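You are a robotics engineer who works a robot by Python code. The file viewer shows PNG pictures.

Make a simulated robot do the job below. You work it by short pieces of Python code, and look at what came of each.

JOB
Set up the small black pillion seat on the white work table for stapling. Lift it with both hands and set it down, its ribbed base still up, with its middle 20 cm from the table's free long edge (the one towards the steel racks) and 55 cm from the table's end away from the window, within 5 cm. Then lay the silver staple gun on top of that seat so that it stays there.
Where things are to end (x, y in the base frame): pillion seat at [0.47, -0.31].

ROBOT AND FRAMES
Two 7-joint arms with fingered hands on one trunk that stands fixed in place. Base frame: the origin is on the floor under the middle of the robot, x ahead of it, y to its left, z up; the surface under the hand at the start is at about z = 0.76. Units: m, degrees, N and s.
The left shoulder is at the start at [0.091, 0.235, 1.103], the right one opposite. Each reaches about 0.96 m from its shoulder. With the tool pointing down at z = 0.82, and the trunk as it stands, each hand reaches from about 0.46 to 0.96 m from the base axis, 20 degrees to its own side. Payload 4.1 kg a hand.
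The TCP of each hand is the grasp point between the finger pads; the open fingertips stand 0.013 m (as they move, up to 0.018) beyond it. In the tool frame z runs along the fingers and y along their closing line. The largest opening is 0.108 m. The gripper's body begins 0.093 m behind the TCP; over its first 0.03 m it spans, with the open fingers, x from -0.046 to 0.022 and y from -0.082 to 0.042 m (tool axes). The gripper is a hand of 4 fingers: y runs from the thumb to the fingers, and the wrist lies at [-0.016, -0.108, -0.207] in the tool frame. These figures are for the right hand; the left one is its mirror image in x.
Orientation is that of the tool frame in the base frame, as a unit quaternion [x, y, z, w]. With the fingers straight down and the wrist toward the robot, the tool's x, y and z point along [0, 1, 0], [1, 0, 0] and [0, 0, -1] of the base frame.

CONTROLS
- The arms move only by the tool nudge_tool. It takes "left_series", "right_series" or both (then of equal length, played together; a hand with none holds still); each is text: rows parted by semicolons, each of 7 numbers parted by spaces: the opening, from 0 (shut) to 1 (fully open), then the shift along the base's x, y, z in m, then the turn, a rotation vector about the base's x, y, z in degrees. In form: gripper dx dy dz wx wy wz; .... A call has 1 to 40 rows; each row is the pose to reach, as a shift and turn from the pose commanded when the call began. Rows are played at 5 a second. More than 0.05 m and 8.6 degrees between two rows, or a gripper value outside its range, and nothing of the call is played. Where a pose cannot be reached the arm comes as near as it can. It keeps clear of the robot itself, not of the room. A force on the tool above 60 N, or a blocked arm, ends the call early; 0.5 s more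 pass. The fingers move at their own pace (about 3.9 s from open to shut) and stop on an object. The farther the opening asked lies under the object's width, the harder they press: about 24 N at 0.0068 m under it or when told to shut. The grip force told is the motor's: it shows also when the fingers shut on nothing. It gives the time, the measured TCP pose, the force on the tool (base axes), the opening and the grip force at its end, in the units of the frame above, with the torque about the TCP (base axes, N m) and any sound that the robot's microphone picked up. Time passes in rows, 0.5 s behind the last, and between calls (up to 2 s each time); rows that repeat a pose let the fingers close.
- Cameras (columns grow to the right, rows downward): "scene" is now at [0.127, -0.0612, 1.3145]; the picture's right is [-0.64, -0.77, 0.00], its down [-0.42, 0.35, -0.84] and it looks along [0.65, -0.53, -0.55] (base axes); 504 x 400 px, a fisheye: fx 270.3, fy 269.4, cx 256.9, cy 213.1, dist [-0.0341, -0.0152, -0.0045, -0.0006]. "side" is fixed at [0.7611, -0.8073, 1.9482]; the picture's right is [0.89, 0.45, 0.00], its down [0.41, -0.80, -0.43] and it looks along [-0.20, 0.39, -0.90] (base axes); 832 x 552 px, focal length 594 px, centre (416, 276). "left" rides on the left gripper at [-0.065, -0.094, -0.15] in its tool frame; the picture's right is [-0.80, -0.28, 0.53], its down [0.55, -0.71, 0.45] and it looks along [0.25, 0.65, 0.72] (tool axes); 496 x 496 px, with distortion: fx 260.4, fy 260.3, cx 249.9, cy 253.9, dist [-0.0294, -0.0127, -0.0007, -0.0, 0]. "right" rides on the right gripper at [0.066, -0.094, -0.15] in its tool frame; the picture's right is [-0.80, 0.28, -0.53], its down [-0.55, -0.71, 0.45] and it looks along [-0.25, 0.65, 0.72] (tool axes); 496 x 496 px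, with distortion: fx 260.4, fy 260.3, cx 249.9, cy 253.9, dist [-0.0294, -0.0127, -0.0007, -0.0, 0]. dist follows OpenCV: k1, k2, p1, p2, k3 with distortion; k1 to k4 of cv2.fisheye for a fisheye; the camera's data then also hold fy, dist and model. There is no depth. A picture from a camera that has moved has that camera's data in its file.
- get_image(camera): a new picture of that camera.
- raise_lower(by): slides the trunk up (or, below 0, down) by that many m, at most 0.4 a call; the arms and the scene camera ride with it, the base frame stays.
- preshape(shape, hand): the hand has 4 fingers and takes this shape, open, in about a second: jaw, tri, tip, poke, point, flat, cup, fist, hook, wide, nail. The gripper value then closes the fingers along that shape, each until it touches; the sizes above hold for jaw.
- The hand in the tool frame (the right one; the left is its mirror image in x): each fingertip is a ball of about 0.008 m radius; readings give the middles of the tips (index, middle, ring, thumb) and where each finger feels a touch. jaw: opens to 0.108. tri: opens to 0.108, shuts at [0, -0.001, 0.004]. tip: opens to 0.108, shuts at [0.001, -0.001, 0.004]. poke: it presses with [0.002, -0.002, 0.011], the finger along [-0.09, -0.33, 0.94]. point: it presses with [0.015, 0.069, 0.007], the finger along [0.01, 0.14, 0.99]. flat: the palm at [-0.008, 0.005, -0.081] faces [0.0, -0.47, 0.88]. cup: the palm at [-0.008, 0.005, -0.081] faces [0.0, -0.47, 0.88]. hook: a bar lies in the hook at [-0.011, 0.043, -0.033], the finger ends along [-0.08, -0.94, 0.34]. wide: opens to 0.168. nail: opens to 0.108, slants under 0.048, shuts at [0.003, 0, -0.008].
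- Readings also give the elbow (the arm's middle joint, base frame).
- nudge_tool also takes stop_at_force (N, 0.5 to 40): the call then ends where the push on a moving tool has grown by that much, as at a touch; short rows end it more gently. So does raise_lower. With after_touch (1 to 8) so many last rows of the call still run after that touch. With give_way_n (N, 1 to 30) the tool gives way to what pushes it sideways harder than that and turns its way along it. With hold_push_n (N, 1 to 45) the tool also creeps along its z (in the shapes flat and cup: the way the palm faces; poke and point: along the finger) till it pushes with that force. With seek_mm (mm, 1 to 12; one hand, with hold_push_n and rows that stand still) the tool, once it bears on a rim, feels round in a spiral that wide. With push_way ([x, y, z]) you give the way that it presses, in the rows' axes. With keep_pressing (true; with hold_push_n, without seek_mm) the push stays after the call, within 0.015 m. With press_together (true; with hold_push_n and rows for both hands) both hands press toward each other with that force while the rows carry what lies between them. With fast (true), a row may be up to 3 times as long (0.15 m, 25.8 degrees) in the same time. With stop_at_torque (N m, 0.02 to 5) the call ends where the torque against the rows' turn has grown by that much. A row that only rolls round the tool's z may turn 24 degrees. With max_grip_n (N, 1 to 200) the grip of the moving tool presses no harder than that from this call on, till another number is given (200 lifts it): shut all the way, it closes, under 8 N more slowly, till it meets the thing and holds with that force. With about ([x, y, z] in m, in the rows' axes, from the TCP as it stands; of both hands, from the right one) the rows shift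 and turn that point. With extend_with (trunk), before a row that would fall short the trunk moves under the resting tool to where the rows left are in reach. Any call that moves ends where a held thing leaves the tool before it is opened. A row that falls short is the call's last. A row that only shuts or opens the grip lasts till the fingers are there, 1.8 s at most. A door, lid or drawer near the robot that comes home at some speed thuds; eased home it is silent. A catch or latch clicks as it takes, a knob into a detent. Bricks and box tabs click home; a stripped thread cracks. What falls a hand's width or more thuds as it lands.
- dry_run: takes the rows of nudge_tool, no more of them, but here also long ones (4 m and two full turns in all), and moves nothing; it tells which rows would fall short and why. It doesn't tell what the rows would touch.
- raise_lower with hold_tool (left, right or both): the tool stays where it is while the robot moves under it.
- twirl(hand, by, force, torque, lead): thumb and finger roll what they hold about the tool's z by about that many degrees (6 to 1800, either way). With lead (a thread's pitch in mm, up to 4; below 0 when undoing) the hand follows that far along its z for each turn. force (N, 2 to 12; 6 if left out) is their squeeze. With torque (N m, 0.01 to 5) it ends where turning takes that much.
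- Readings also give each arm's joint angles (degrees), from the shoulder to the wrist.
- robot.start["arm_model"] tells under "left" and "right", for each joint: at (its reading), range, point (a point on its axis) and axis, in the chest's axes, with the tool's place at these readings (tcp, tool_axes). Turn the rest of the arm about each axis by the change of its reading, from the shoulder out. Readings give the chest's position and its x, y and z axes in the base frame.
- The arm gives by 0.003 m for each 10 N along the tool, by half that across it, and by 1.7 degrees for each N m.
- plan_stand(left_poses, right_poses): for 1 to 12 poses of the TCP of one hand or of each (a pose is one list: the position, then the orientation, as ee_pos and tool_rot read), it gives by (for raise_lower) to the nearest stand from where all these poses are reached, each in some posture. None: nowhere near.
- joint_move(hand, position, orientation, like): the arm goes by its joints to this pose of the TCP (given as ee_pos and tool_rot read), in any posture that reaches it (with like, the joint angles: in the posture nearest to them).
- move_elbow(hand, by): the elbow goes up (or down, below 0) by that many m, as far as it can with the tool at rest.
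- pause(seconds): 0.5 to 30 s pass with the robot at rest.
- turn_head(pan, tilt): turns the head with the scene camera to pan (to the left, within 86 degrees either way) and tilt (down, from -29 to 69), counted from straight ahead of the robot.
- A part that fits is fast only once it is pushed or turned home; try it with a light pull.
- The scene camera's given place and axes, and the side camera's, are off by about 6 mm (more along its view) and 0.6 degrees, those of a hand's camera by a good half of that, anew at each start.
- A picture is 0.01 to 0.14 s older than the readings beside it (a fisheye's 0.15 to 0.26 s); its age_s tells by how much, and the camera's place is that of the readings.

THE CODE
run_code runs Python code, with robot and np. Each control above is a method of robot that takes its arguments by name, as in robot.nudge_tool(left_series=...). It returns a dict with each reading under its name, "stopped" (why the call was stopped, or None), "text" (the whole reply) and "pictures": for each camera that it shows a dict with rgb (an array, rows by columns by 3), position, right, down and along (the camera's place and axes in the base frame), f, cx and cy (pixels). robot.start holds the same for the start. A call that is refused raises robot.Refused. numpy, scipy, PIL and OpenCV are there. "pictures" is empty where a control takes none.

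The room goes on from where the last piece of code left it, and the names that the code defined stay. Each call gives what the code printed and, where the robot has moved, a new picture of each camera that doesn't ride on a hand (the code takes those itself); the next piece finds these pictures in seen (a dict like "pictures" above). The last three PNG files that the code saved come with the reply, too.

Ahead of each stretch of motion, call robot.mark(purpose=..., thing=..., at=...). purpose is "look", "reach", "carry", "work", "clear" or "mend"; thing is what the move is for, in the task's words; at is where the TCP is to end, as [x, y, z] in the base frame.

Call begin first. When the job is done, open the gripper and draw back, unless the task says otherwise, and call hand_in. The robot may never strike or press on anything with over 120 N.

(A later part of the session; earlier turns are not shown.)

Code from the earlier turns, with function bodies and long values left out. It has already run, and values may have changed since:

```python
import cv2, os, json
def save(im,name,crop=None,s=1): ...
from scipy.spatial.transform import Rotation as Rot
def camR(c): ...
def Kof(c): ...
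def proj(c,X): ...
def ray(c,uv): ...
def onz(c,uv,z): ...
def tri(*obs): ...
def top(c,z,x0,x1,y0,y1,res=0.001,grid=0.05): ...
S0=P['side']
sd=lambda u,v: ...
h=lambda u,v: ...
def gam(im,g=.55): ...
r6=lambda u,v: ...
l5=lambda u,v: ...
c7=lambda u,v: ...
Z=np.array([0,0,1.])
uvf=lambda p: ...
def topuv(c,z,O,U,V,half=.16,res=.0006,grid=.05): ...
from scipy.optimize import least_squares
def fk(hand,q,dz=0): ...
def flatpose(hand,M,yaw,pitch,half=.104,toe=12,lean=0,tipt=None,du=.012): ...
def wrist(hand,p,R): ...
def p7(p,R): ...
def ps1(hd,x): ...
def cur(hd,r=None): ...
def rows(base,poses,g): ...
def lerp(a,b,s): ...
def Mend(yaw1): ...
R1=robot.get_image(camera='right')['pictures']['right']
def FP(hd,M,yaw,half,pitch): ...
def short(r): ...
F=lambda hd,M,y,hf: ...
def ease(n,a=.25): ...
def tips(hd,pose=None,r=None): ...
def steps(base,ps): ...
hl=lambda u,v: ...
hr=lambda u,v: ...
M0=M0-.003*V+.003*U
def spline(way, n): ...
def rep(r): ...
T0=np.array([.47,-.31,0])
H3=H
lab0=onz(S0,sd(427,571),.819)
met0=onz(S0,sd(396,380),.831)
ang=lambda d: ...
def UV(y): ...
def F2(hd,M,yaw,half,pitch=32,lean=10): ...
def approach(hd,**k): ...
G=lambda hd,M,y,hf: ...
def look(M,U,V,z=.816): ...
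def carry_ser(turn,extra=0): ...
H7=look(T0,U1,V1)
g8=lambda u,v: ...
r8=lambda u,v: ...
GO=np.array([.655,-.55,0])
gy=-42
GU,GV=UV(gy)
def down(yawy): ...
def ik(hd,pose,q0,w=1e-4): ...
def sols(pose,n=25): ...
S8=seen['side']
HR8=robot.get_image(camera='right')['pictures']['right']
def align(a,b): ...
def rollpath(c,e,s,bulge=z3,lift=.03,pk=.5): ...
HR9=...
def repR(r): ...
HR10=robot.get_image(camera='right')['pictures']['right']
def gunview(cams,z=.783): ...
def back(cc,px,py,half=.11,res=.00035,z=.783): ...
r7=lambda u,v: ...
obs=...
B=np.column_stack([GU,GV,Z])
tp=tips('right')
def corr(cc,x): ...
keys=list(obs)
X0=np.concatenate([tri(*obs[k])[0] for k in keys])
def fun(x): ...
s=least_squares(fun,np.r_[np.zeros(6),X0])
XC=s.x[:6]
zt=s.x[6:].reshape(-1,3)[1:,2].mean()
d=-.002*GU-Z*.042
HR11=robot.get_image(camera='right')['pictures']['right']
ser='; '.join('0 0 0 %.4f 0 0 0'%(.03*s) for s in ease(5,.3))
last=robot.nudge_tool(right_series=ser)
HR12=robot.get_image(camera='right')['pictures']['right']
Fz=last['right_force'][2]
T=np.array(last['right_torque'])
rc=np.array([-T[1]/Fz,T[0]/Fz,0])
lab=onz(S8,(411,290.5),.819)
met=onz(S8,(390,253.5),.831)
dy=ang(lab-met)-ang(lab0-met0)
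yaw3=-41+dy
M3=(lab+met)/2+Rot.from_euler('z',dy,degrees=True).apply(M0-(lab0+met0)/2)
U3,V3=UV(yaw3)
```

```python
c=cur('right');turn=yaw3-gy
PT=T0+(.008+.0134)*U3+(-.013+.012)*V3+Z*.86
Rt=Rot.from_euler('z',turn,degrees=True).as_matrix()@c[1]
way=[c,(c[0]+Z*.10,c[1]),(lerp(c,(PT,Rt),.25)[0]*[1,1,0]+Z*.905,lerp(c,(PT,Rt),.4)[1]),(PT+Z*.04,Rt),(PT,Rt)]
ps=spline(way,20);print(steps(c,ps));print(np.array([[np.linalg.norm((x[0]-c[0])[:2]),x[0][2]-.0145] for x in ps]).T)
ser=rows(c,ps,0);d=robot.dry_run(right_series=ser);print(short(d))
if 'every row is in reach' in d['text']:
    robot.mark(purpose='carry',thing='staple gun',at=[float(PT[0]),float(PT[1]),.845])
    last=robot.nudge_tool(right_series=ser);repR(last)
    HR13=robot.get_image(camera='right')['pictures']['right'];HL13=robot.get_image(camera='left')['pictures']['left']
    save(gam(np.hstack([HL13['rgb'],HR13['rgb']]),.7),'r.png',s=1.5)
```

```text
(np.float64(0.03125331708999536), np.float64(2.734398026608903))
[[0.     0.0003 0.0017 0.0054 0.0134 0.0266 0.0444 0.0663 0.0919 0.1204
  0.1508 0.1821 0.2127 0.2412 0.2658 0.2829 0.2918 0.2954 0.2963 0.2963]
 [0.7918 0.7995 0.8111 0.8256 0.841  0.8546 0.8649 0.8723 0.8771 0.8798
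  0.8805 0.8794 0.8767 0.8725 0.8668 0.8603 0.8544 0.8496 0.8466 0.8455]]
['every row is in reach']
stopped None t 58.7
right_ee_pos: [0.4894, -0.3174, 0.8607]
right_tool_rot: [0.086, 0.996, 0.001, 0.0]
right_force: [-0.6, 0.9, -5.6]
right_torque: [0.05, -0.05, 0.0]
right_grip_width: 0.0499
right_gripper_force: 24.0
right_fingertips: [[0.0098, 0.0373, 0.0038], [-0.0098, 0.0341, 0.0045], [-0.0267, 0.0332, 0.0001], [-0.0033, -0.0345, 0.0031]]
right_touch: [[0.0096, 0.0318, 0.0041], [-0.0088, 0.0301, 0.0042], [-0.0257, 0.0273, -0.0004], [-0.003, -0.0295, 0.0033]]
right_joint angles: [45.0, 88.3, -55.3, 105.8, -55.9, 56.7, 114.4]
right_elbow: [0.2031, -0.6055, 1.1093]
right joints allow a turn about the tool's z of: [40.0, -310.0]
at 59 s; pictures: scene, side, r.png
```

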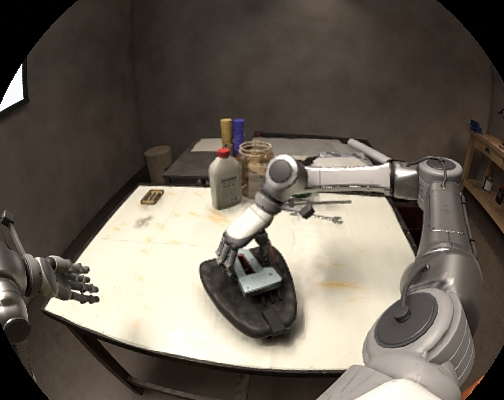

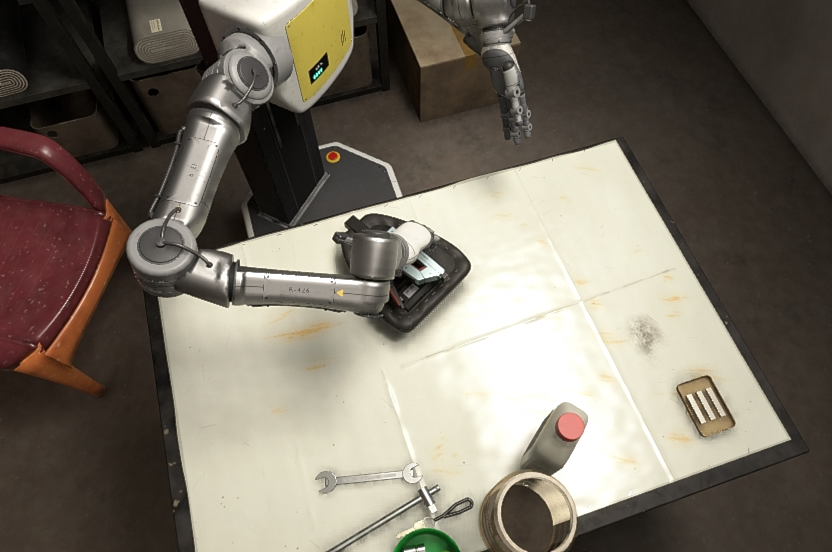

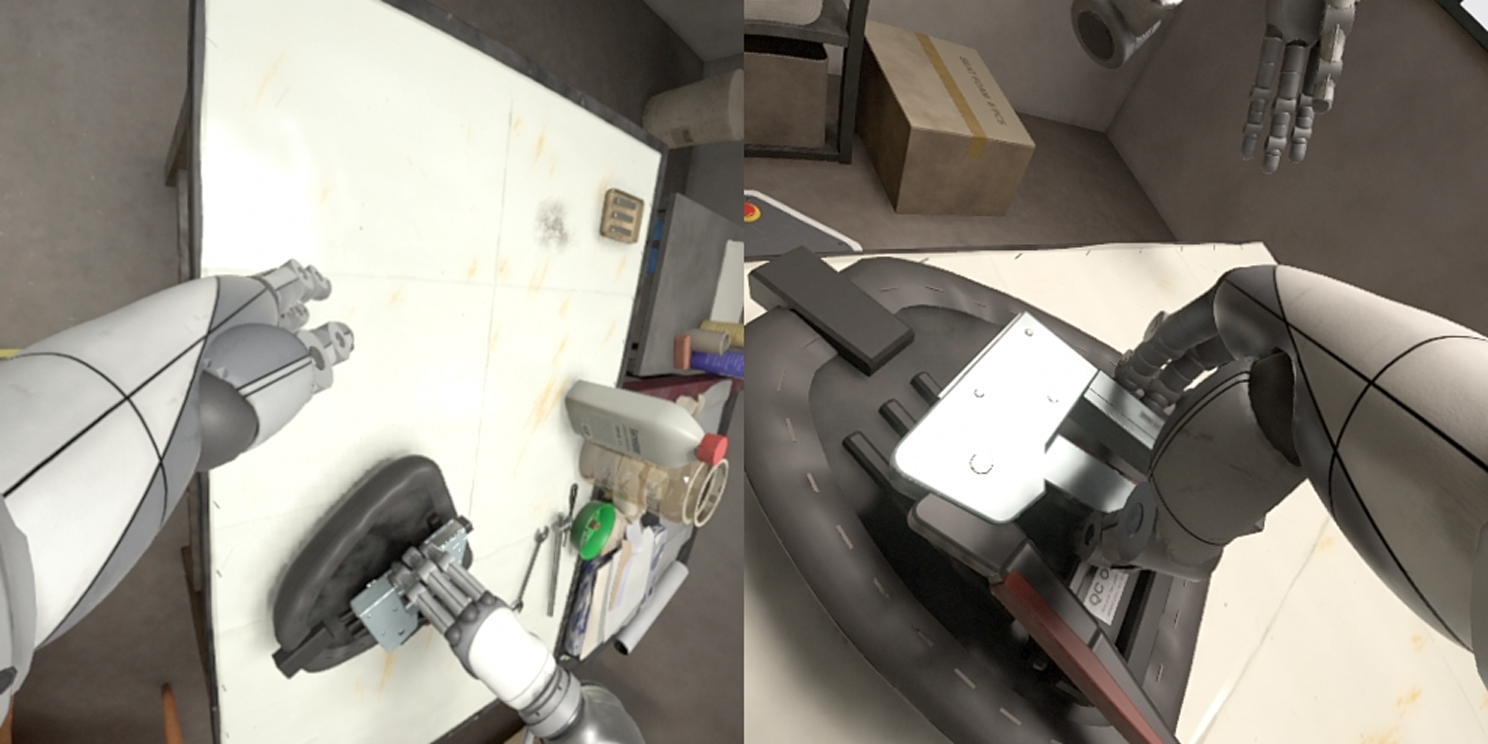

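```python
zs=[.003,.007,.010,.0125,.0145,.0165,.0185,.0205,.0225,.0245,.0265,.0285,.0305]
last=robot.nudge_tool(right_series='; '.join('0 0 0 %.4f 0 0 0'%-z for z in zs),stop_at_force=4);repR(last)
HR14=robot.get_image(camera='right')['pictures']['right'];HL14=robot.get_image(camera='left')['pictures']['left']
save(gam(np.hstack([HL14['rgb'],HR14['rgb']]),.7),'r.png',s=1.5)
```

```text
stopped stopped in row 6 (right hand): the force on the tool changed by as much as was asked; the commanded pose now lies on the row's line, as far along as the tool got t 60.5
right_ee_pos: [0.4887, -0.3182, 0.8493]
right_tool_rot: [0.086, 0.996, -0.002, 0.0]
right_force: [-0.6, -0.3, -3.5]
right_torque: [-0.04, -0.04, -0.01]
right_grip_width: 0.0499
right_gripper_force: 24.2
right_fingertips: [[0.0098, 0.0373, 0.0038], [-0.0098, 0.0341, 0.0045], [-0.0267, 0.0332, 0.0001], [-0.0034, -0.0351, 0.0038]]
right_touch: [[0.0108, 0.0324, 0.0042], [-0.0086, 0.0305, 0.0037], [-0.0268, 0.0267, 0.0009], [-0.0029, -0.0293, 0.0033]]
right_joint angles: [44.5, 87.5, -55.9, 105.4, -56.9, 55.9, 114.2]
right_elbow: [0.2054, -0.6041, 1.1048]
right joints allow a turn about the tool's z of: [40.0, -300.0]
stopped in row 6 (right hand): the force on the tool changed by as much as was asked; the commanded pose now lies on the row's line, as far along as the tool got
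at 60 s; pictures: scene, side, r.png
```

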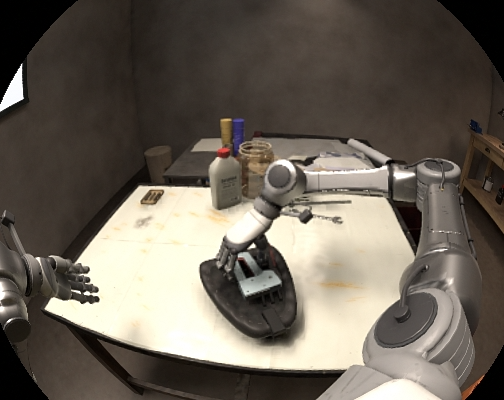

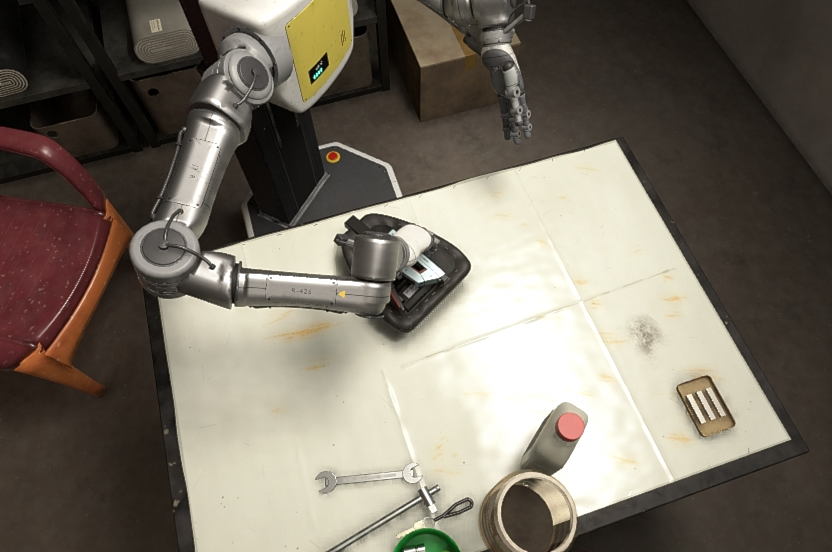

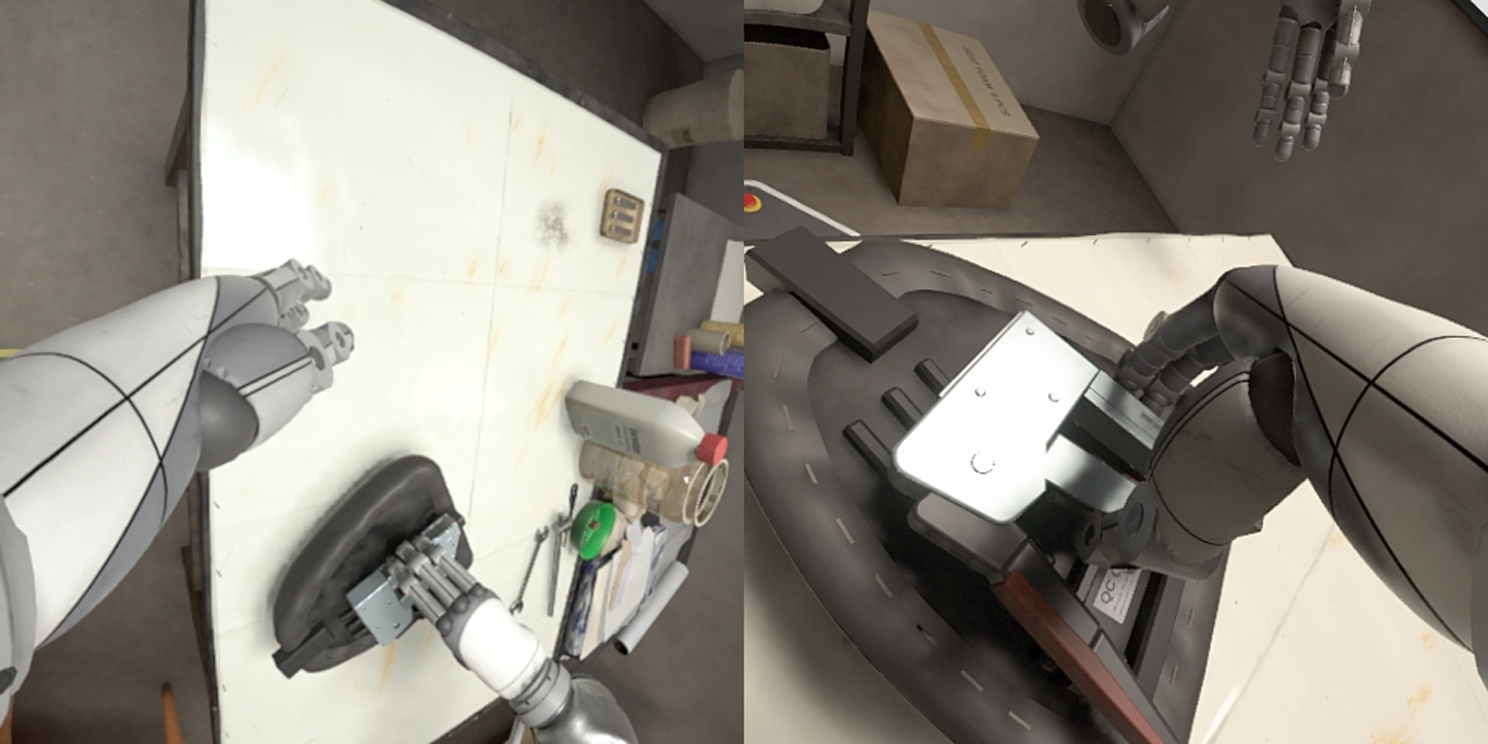

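```python
last=robot.nudge_tool(right_series='0 0 0 -0.0015 0 0 0; 0 0 0 -0.0025 0 0 0');repR(last)
if last['right_force'][2]>-1.8:
    robot.mark(purpose='clear',thing='staple gun',at=[.47,-.43,1.0])
    last=robot.nudge_tool(right_series='0.68 0 0 0 0 0 0');repR(last)
HR15=robot.get_image(camera='right')['pictures']['right'];HL15=robot.get_image(camera='left')['pictures']['left']
save(gam(np.hstack([HL15['rgb'],HR15['rgb']]),.7),'r.png',s=1.5)
```

```text
stopped None t 61.4
right_ee_pos: [0.4891, -0.3166, 0.8485]
right_tool_rot: [0.086, 0.996, -0.003, 0.001]
right_force: [1.4, -0.9, 0.4]
right_torque: [-0.17, -0.03, 0.04]
right_grip_width: 0.0497
right_gripper_force: 24.0
right_fingertips: [[0.0098, 0.0373, 0.0038], [-0.0088, 0.0355, 0.0044], [-0.0267, 0.0332, 0.0001], [-0.0034, -0.0351, 0.0038]]
right_touch: [[0.0097, 0.0316, 0.0042], [-0.0083, 0.0302, 0.0034], [-0.0264, 0.0277, -0.0002], [-0.0029, -0.0293, 0.003]]
right_joint angles: [44.5, 87.5, -55.9, 105.6, -57.2, 55.8, 114.4]
right_elbow: [0.2054, -0.6041, 1.1048]
right joints allow a turn about the tool's z of: [40.0, -300.0]
stopped None t 64.2
right_ee_pos: [0.4893, -0.3161, 0.8486]
right_tool_rot: [0.085, 0.996, 0.001, 0.001]
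right_force: [0.2, -0.2, -0.4]
right_mean force: [0.05, 0.09, -0.38]
right_torque: [0.01, -0.01, 0.0]
right_grip_width: 0.0746
right_gripper_force: 0.0
right_fingertips: [[0.0084, 0.0453, 0.0051], [-0.0107, 0.0439, 0.0046], [-0.0273, 0.0453, 0.0007], [-0.0047, -0.0447, 0.0032]]
right_joint angles: [43.9, 87.5, -55.7, 105.4, -56.6, 55.5, 113.6]
right_elbow: [0.2043, -0.601, 1.1044]
right joints allow a turn about the tool's z of: [40.0, -300.0]
at 64 s; pictures: scene, side, r.png
```

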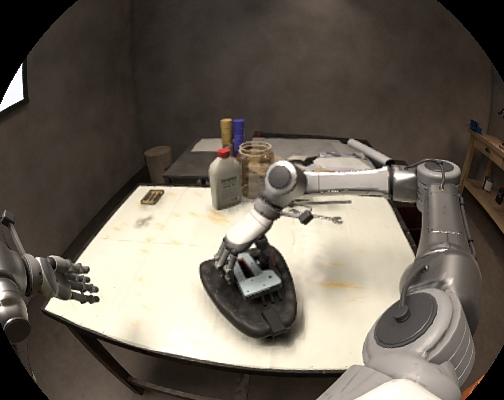

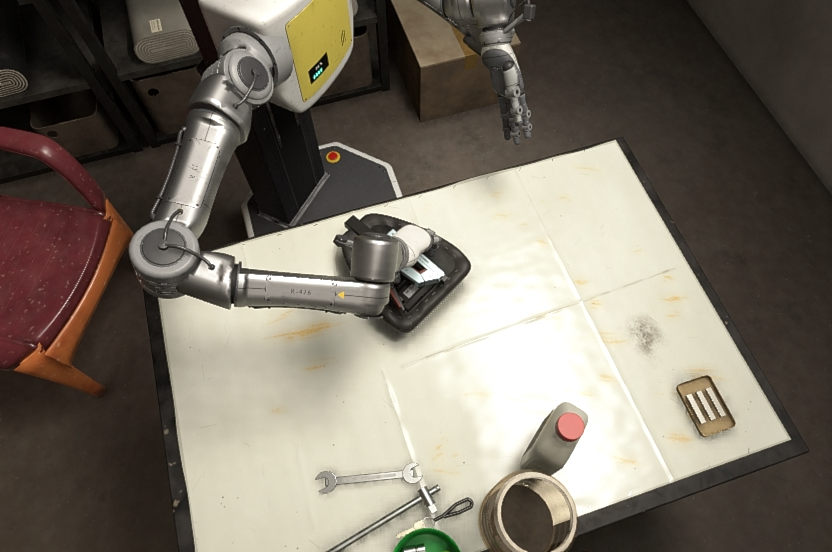

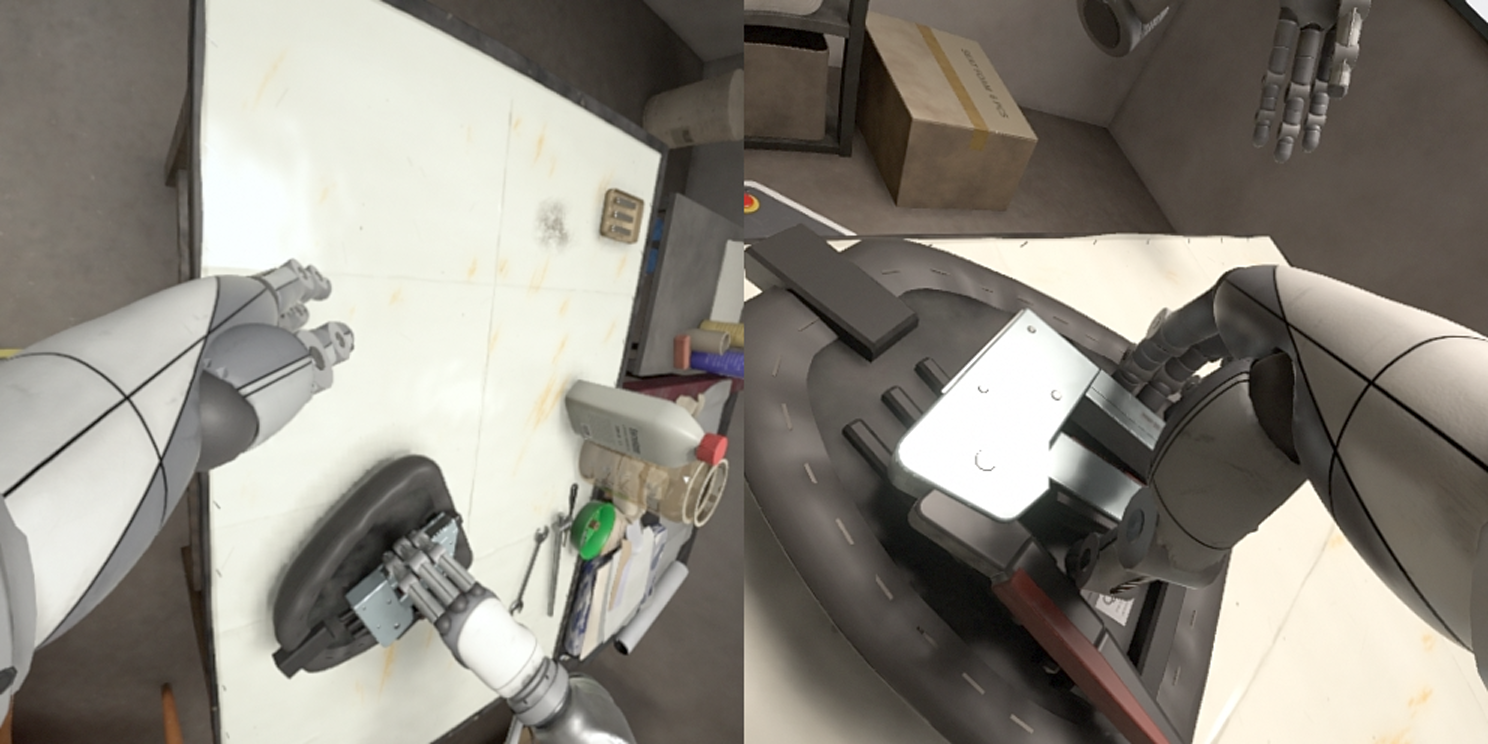

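```python
c=cur('right');E=np.array([.45,-.47,1.0])
ps=spline([c,(c[0]+Z*.04,c[1]),(c[0]+Z*.09,c[1]),(c[0]+Z*.14,c[1]),(E,Rot.from_euler('z',-15,degrees=True).as_matrix()@c[1])],14)
g=[.68 if x[0][2]-c[0][2]<.06 else 1 for x in ps];print(steps(c,ps),[(round(float(np.linalg.norm((x[0]-c[0])[:2])),4),round(float(x[0][2]-c[0][2]),3)) for x in ps[:7]])
ser=rows(c,ps,g);d=robot.dry_run(right_series=ser);print(short(d))
if 'every row is in reach' in d['text']:
    robot.mark(purpose='clear',thing='staple gun',at=[float(x) for x in E])
    last=robot.nudge_tool(right_series=ser);repR(last)
HR16=robot.get_image(camera='right')['pictures']['right'];HL16=robot.get_image(camera='left')['pictures']['left'];S16=robot.get_image(camera='side')['pictures']['side']
save(gam(np.hstack([HL16['rgb'],HR16['rgb']]),.7),'r.png',s=1.5)
save(np.hstack([gam(topuv(S16,.818,T0,U3,V3,res=.0005)),gam(topuv(HL16,.818,T0,U3,V3,res=.0005))]),'t.png')
save(cv2.absdiff(S16['rgb'],S0['rgb']),'d.png')
a,b,e=[onz(S16,p,.759) for p in ((141,265),(623,136),(178,550))]
ctr=T0-.009*U3-.006*V3
dist=lambda p,a,b:abs(np.cross((b-a)/np.linalg.norm(b-a),p-a)[2])
print('to long edge',dist(ctr,a,b),'to end',dist(ctr,a,e))
```

```text
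(np.float64(0.035164844219931095), np.float64(3.1789543234016184)) [(0.0, 0.002), (0.0, 0.009), (0.0, 0.02), (0.0003, 0.037), (0.0015, 0.054), (0.0043, 0.071), (0.0099, 0.088)]
['every row is in reach']
stopped None t 67.6
right_ee_pos: [0.4498, -0.4704, 0.9975]
right_tool_rot: [0.214, 0.977, 0.0, -0.001]
right_force: [0.6, -0.8, -0.2]
right_torque: [-0.02, -0.02, 0.03]
right_grip_width: 0.1048
right_gripper_force: 0.0
right_fingertips: [[0.0087, 0.0622, 0.0038], [-0.0091, 0.0622, 0.005], [-0.0266, 0.0626, 0.0005], [-0.007, -0.061, 0.0012]]
right_joint angles: [40.2, 114.6, -53.0, 99.7, -31.3, 64.4, 101.1]
right_elbow: [0.0834, -0.5935, 1.2336]
right joints allow a turn about the tool's z of: [70.0, -300.0]
to long edge 0.19553156110426592 to end 0.5372897634422511
at 68 s; pictures: scene, side, r.png, t.png, d.png
```

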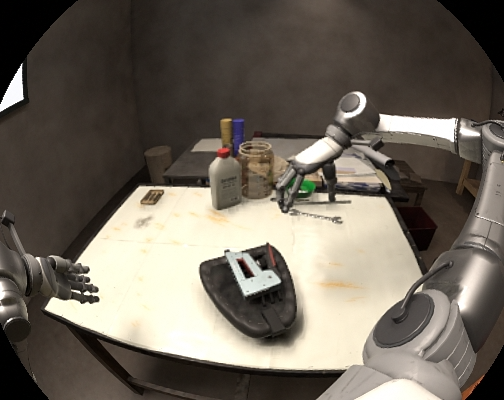

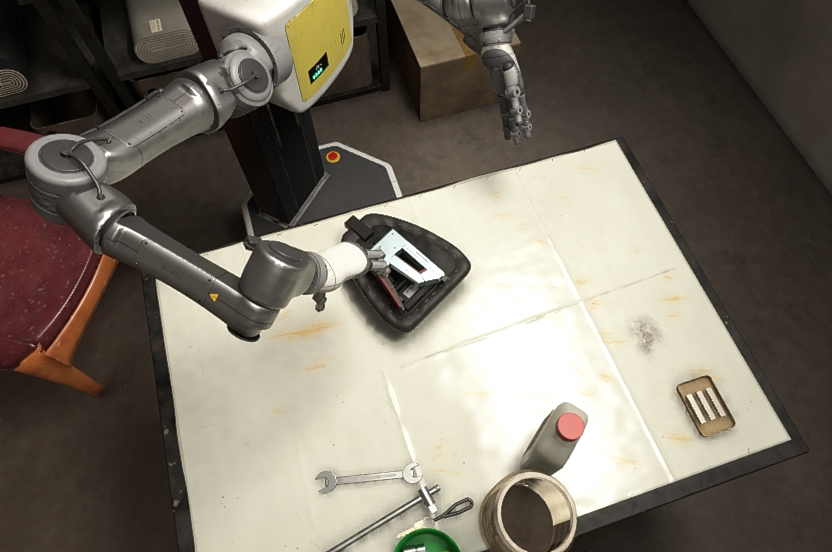

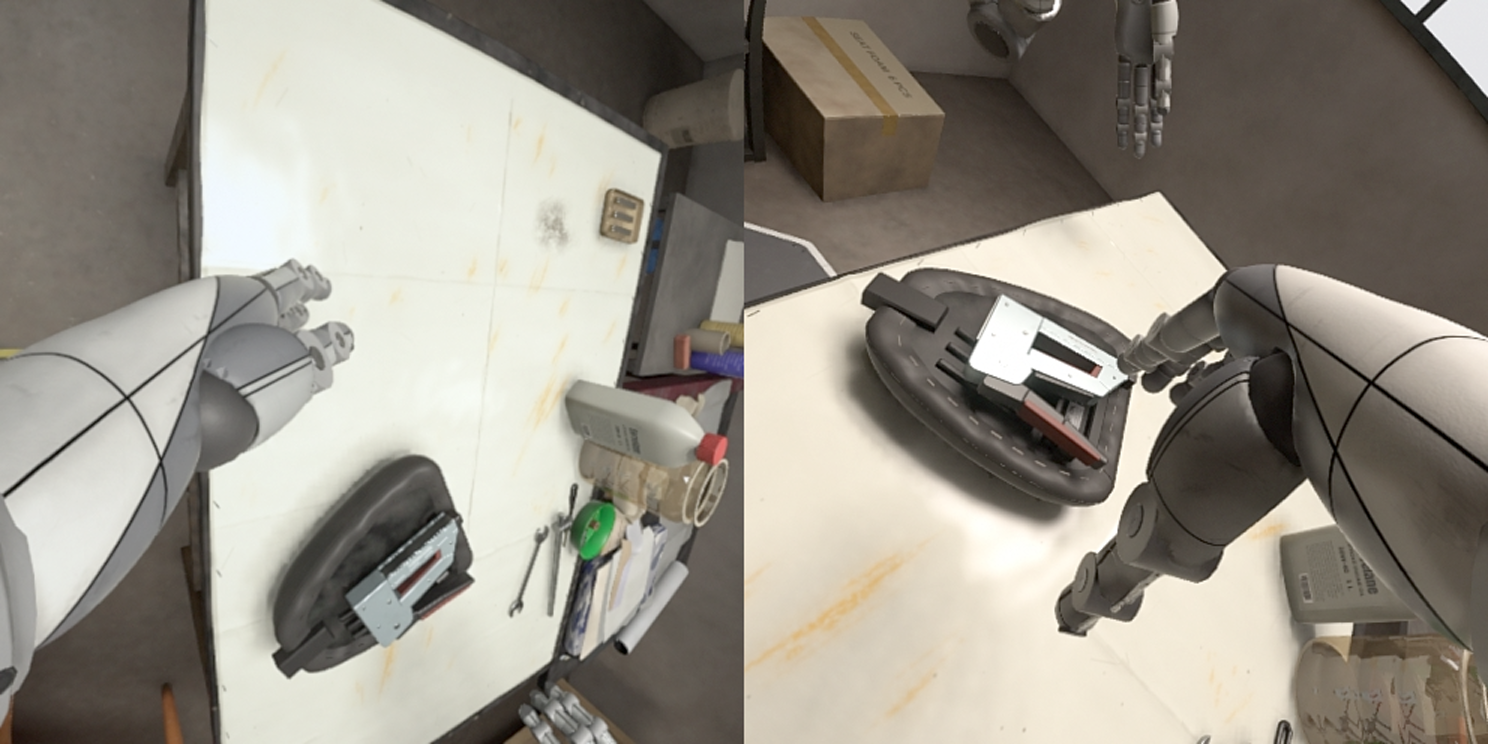

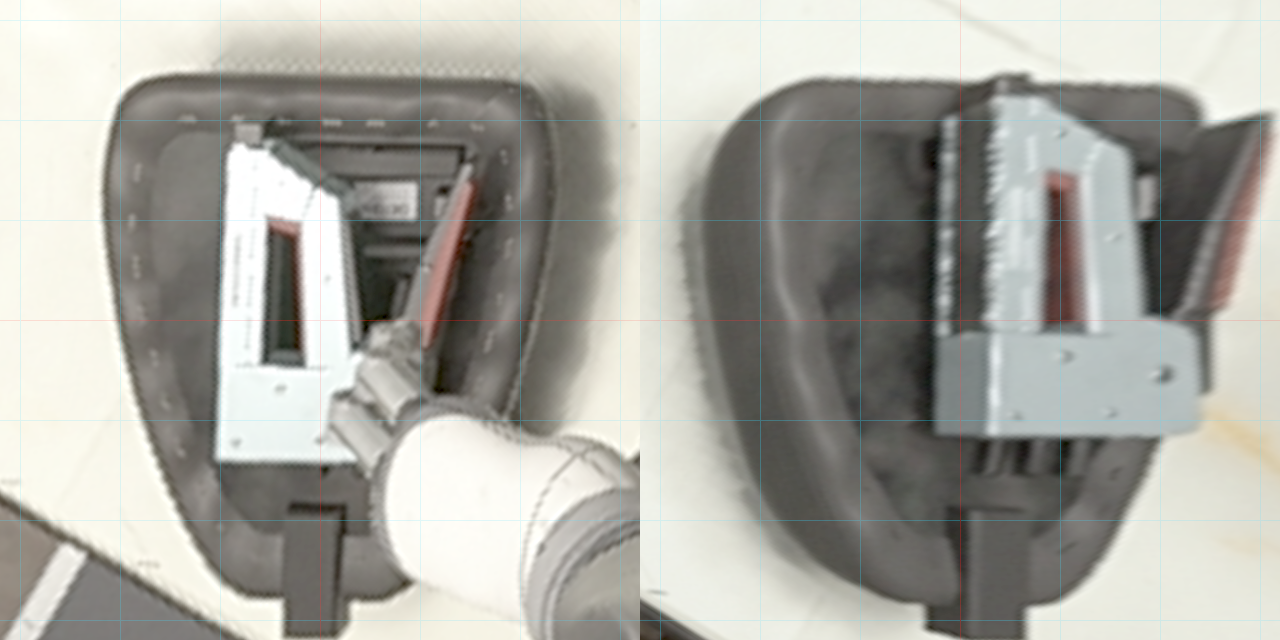

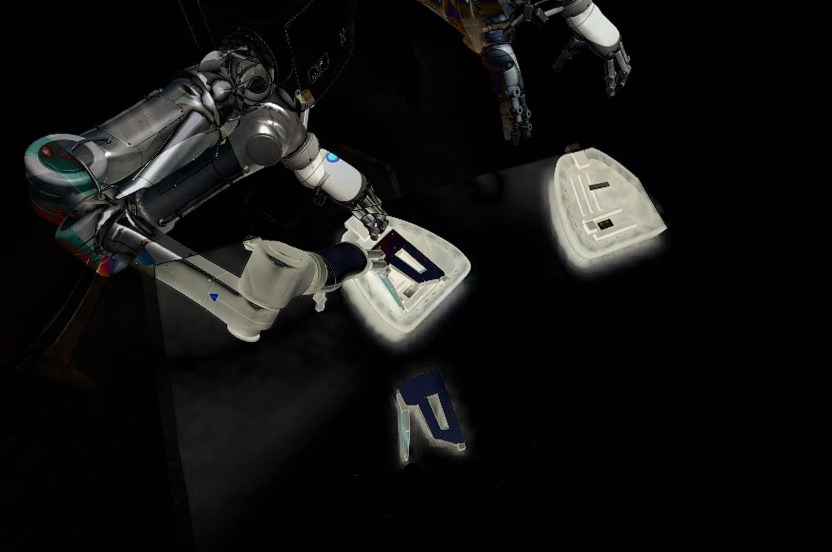

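Request:
hand_in()

```text
Handed in.
```

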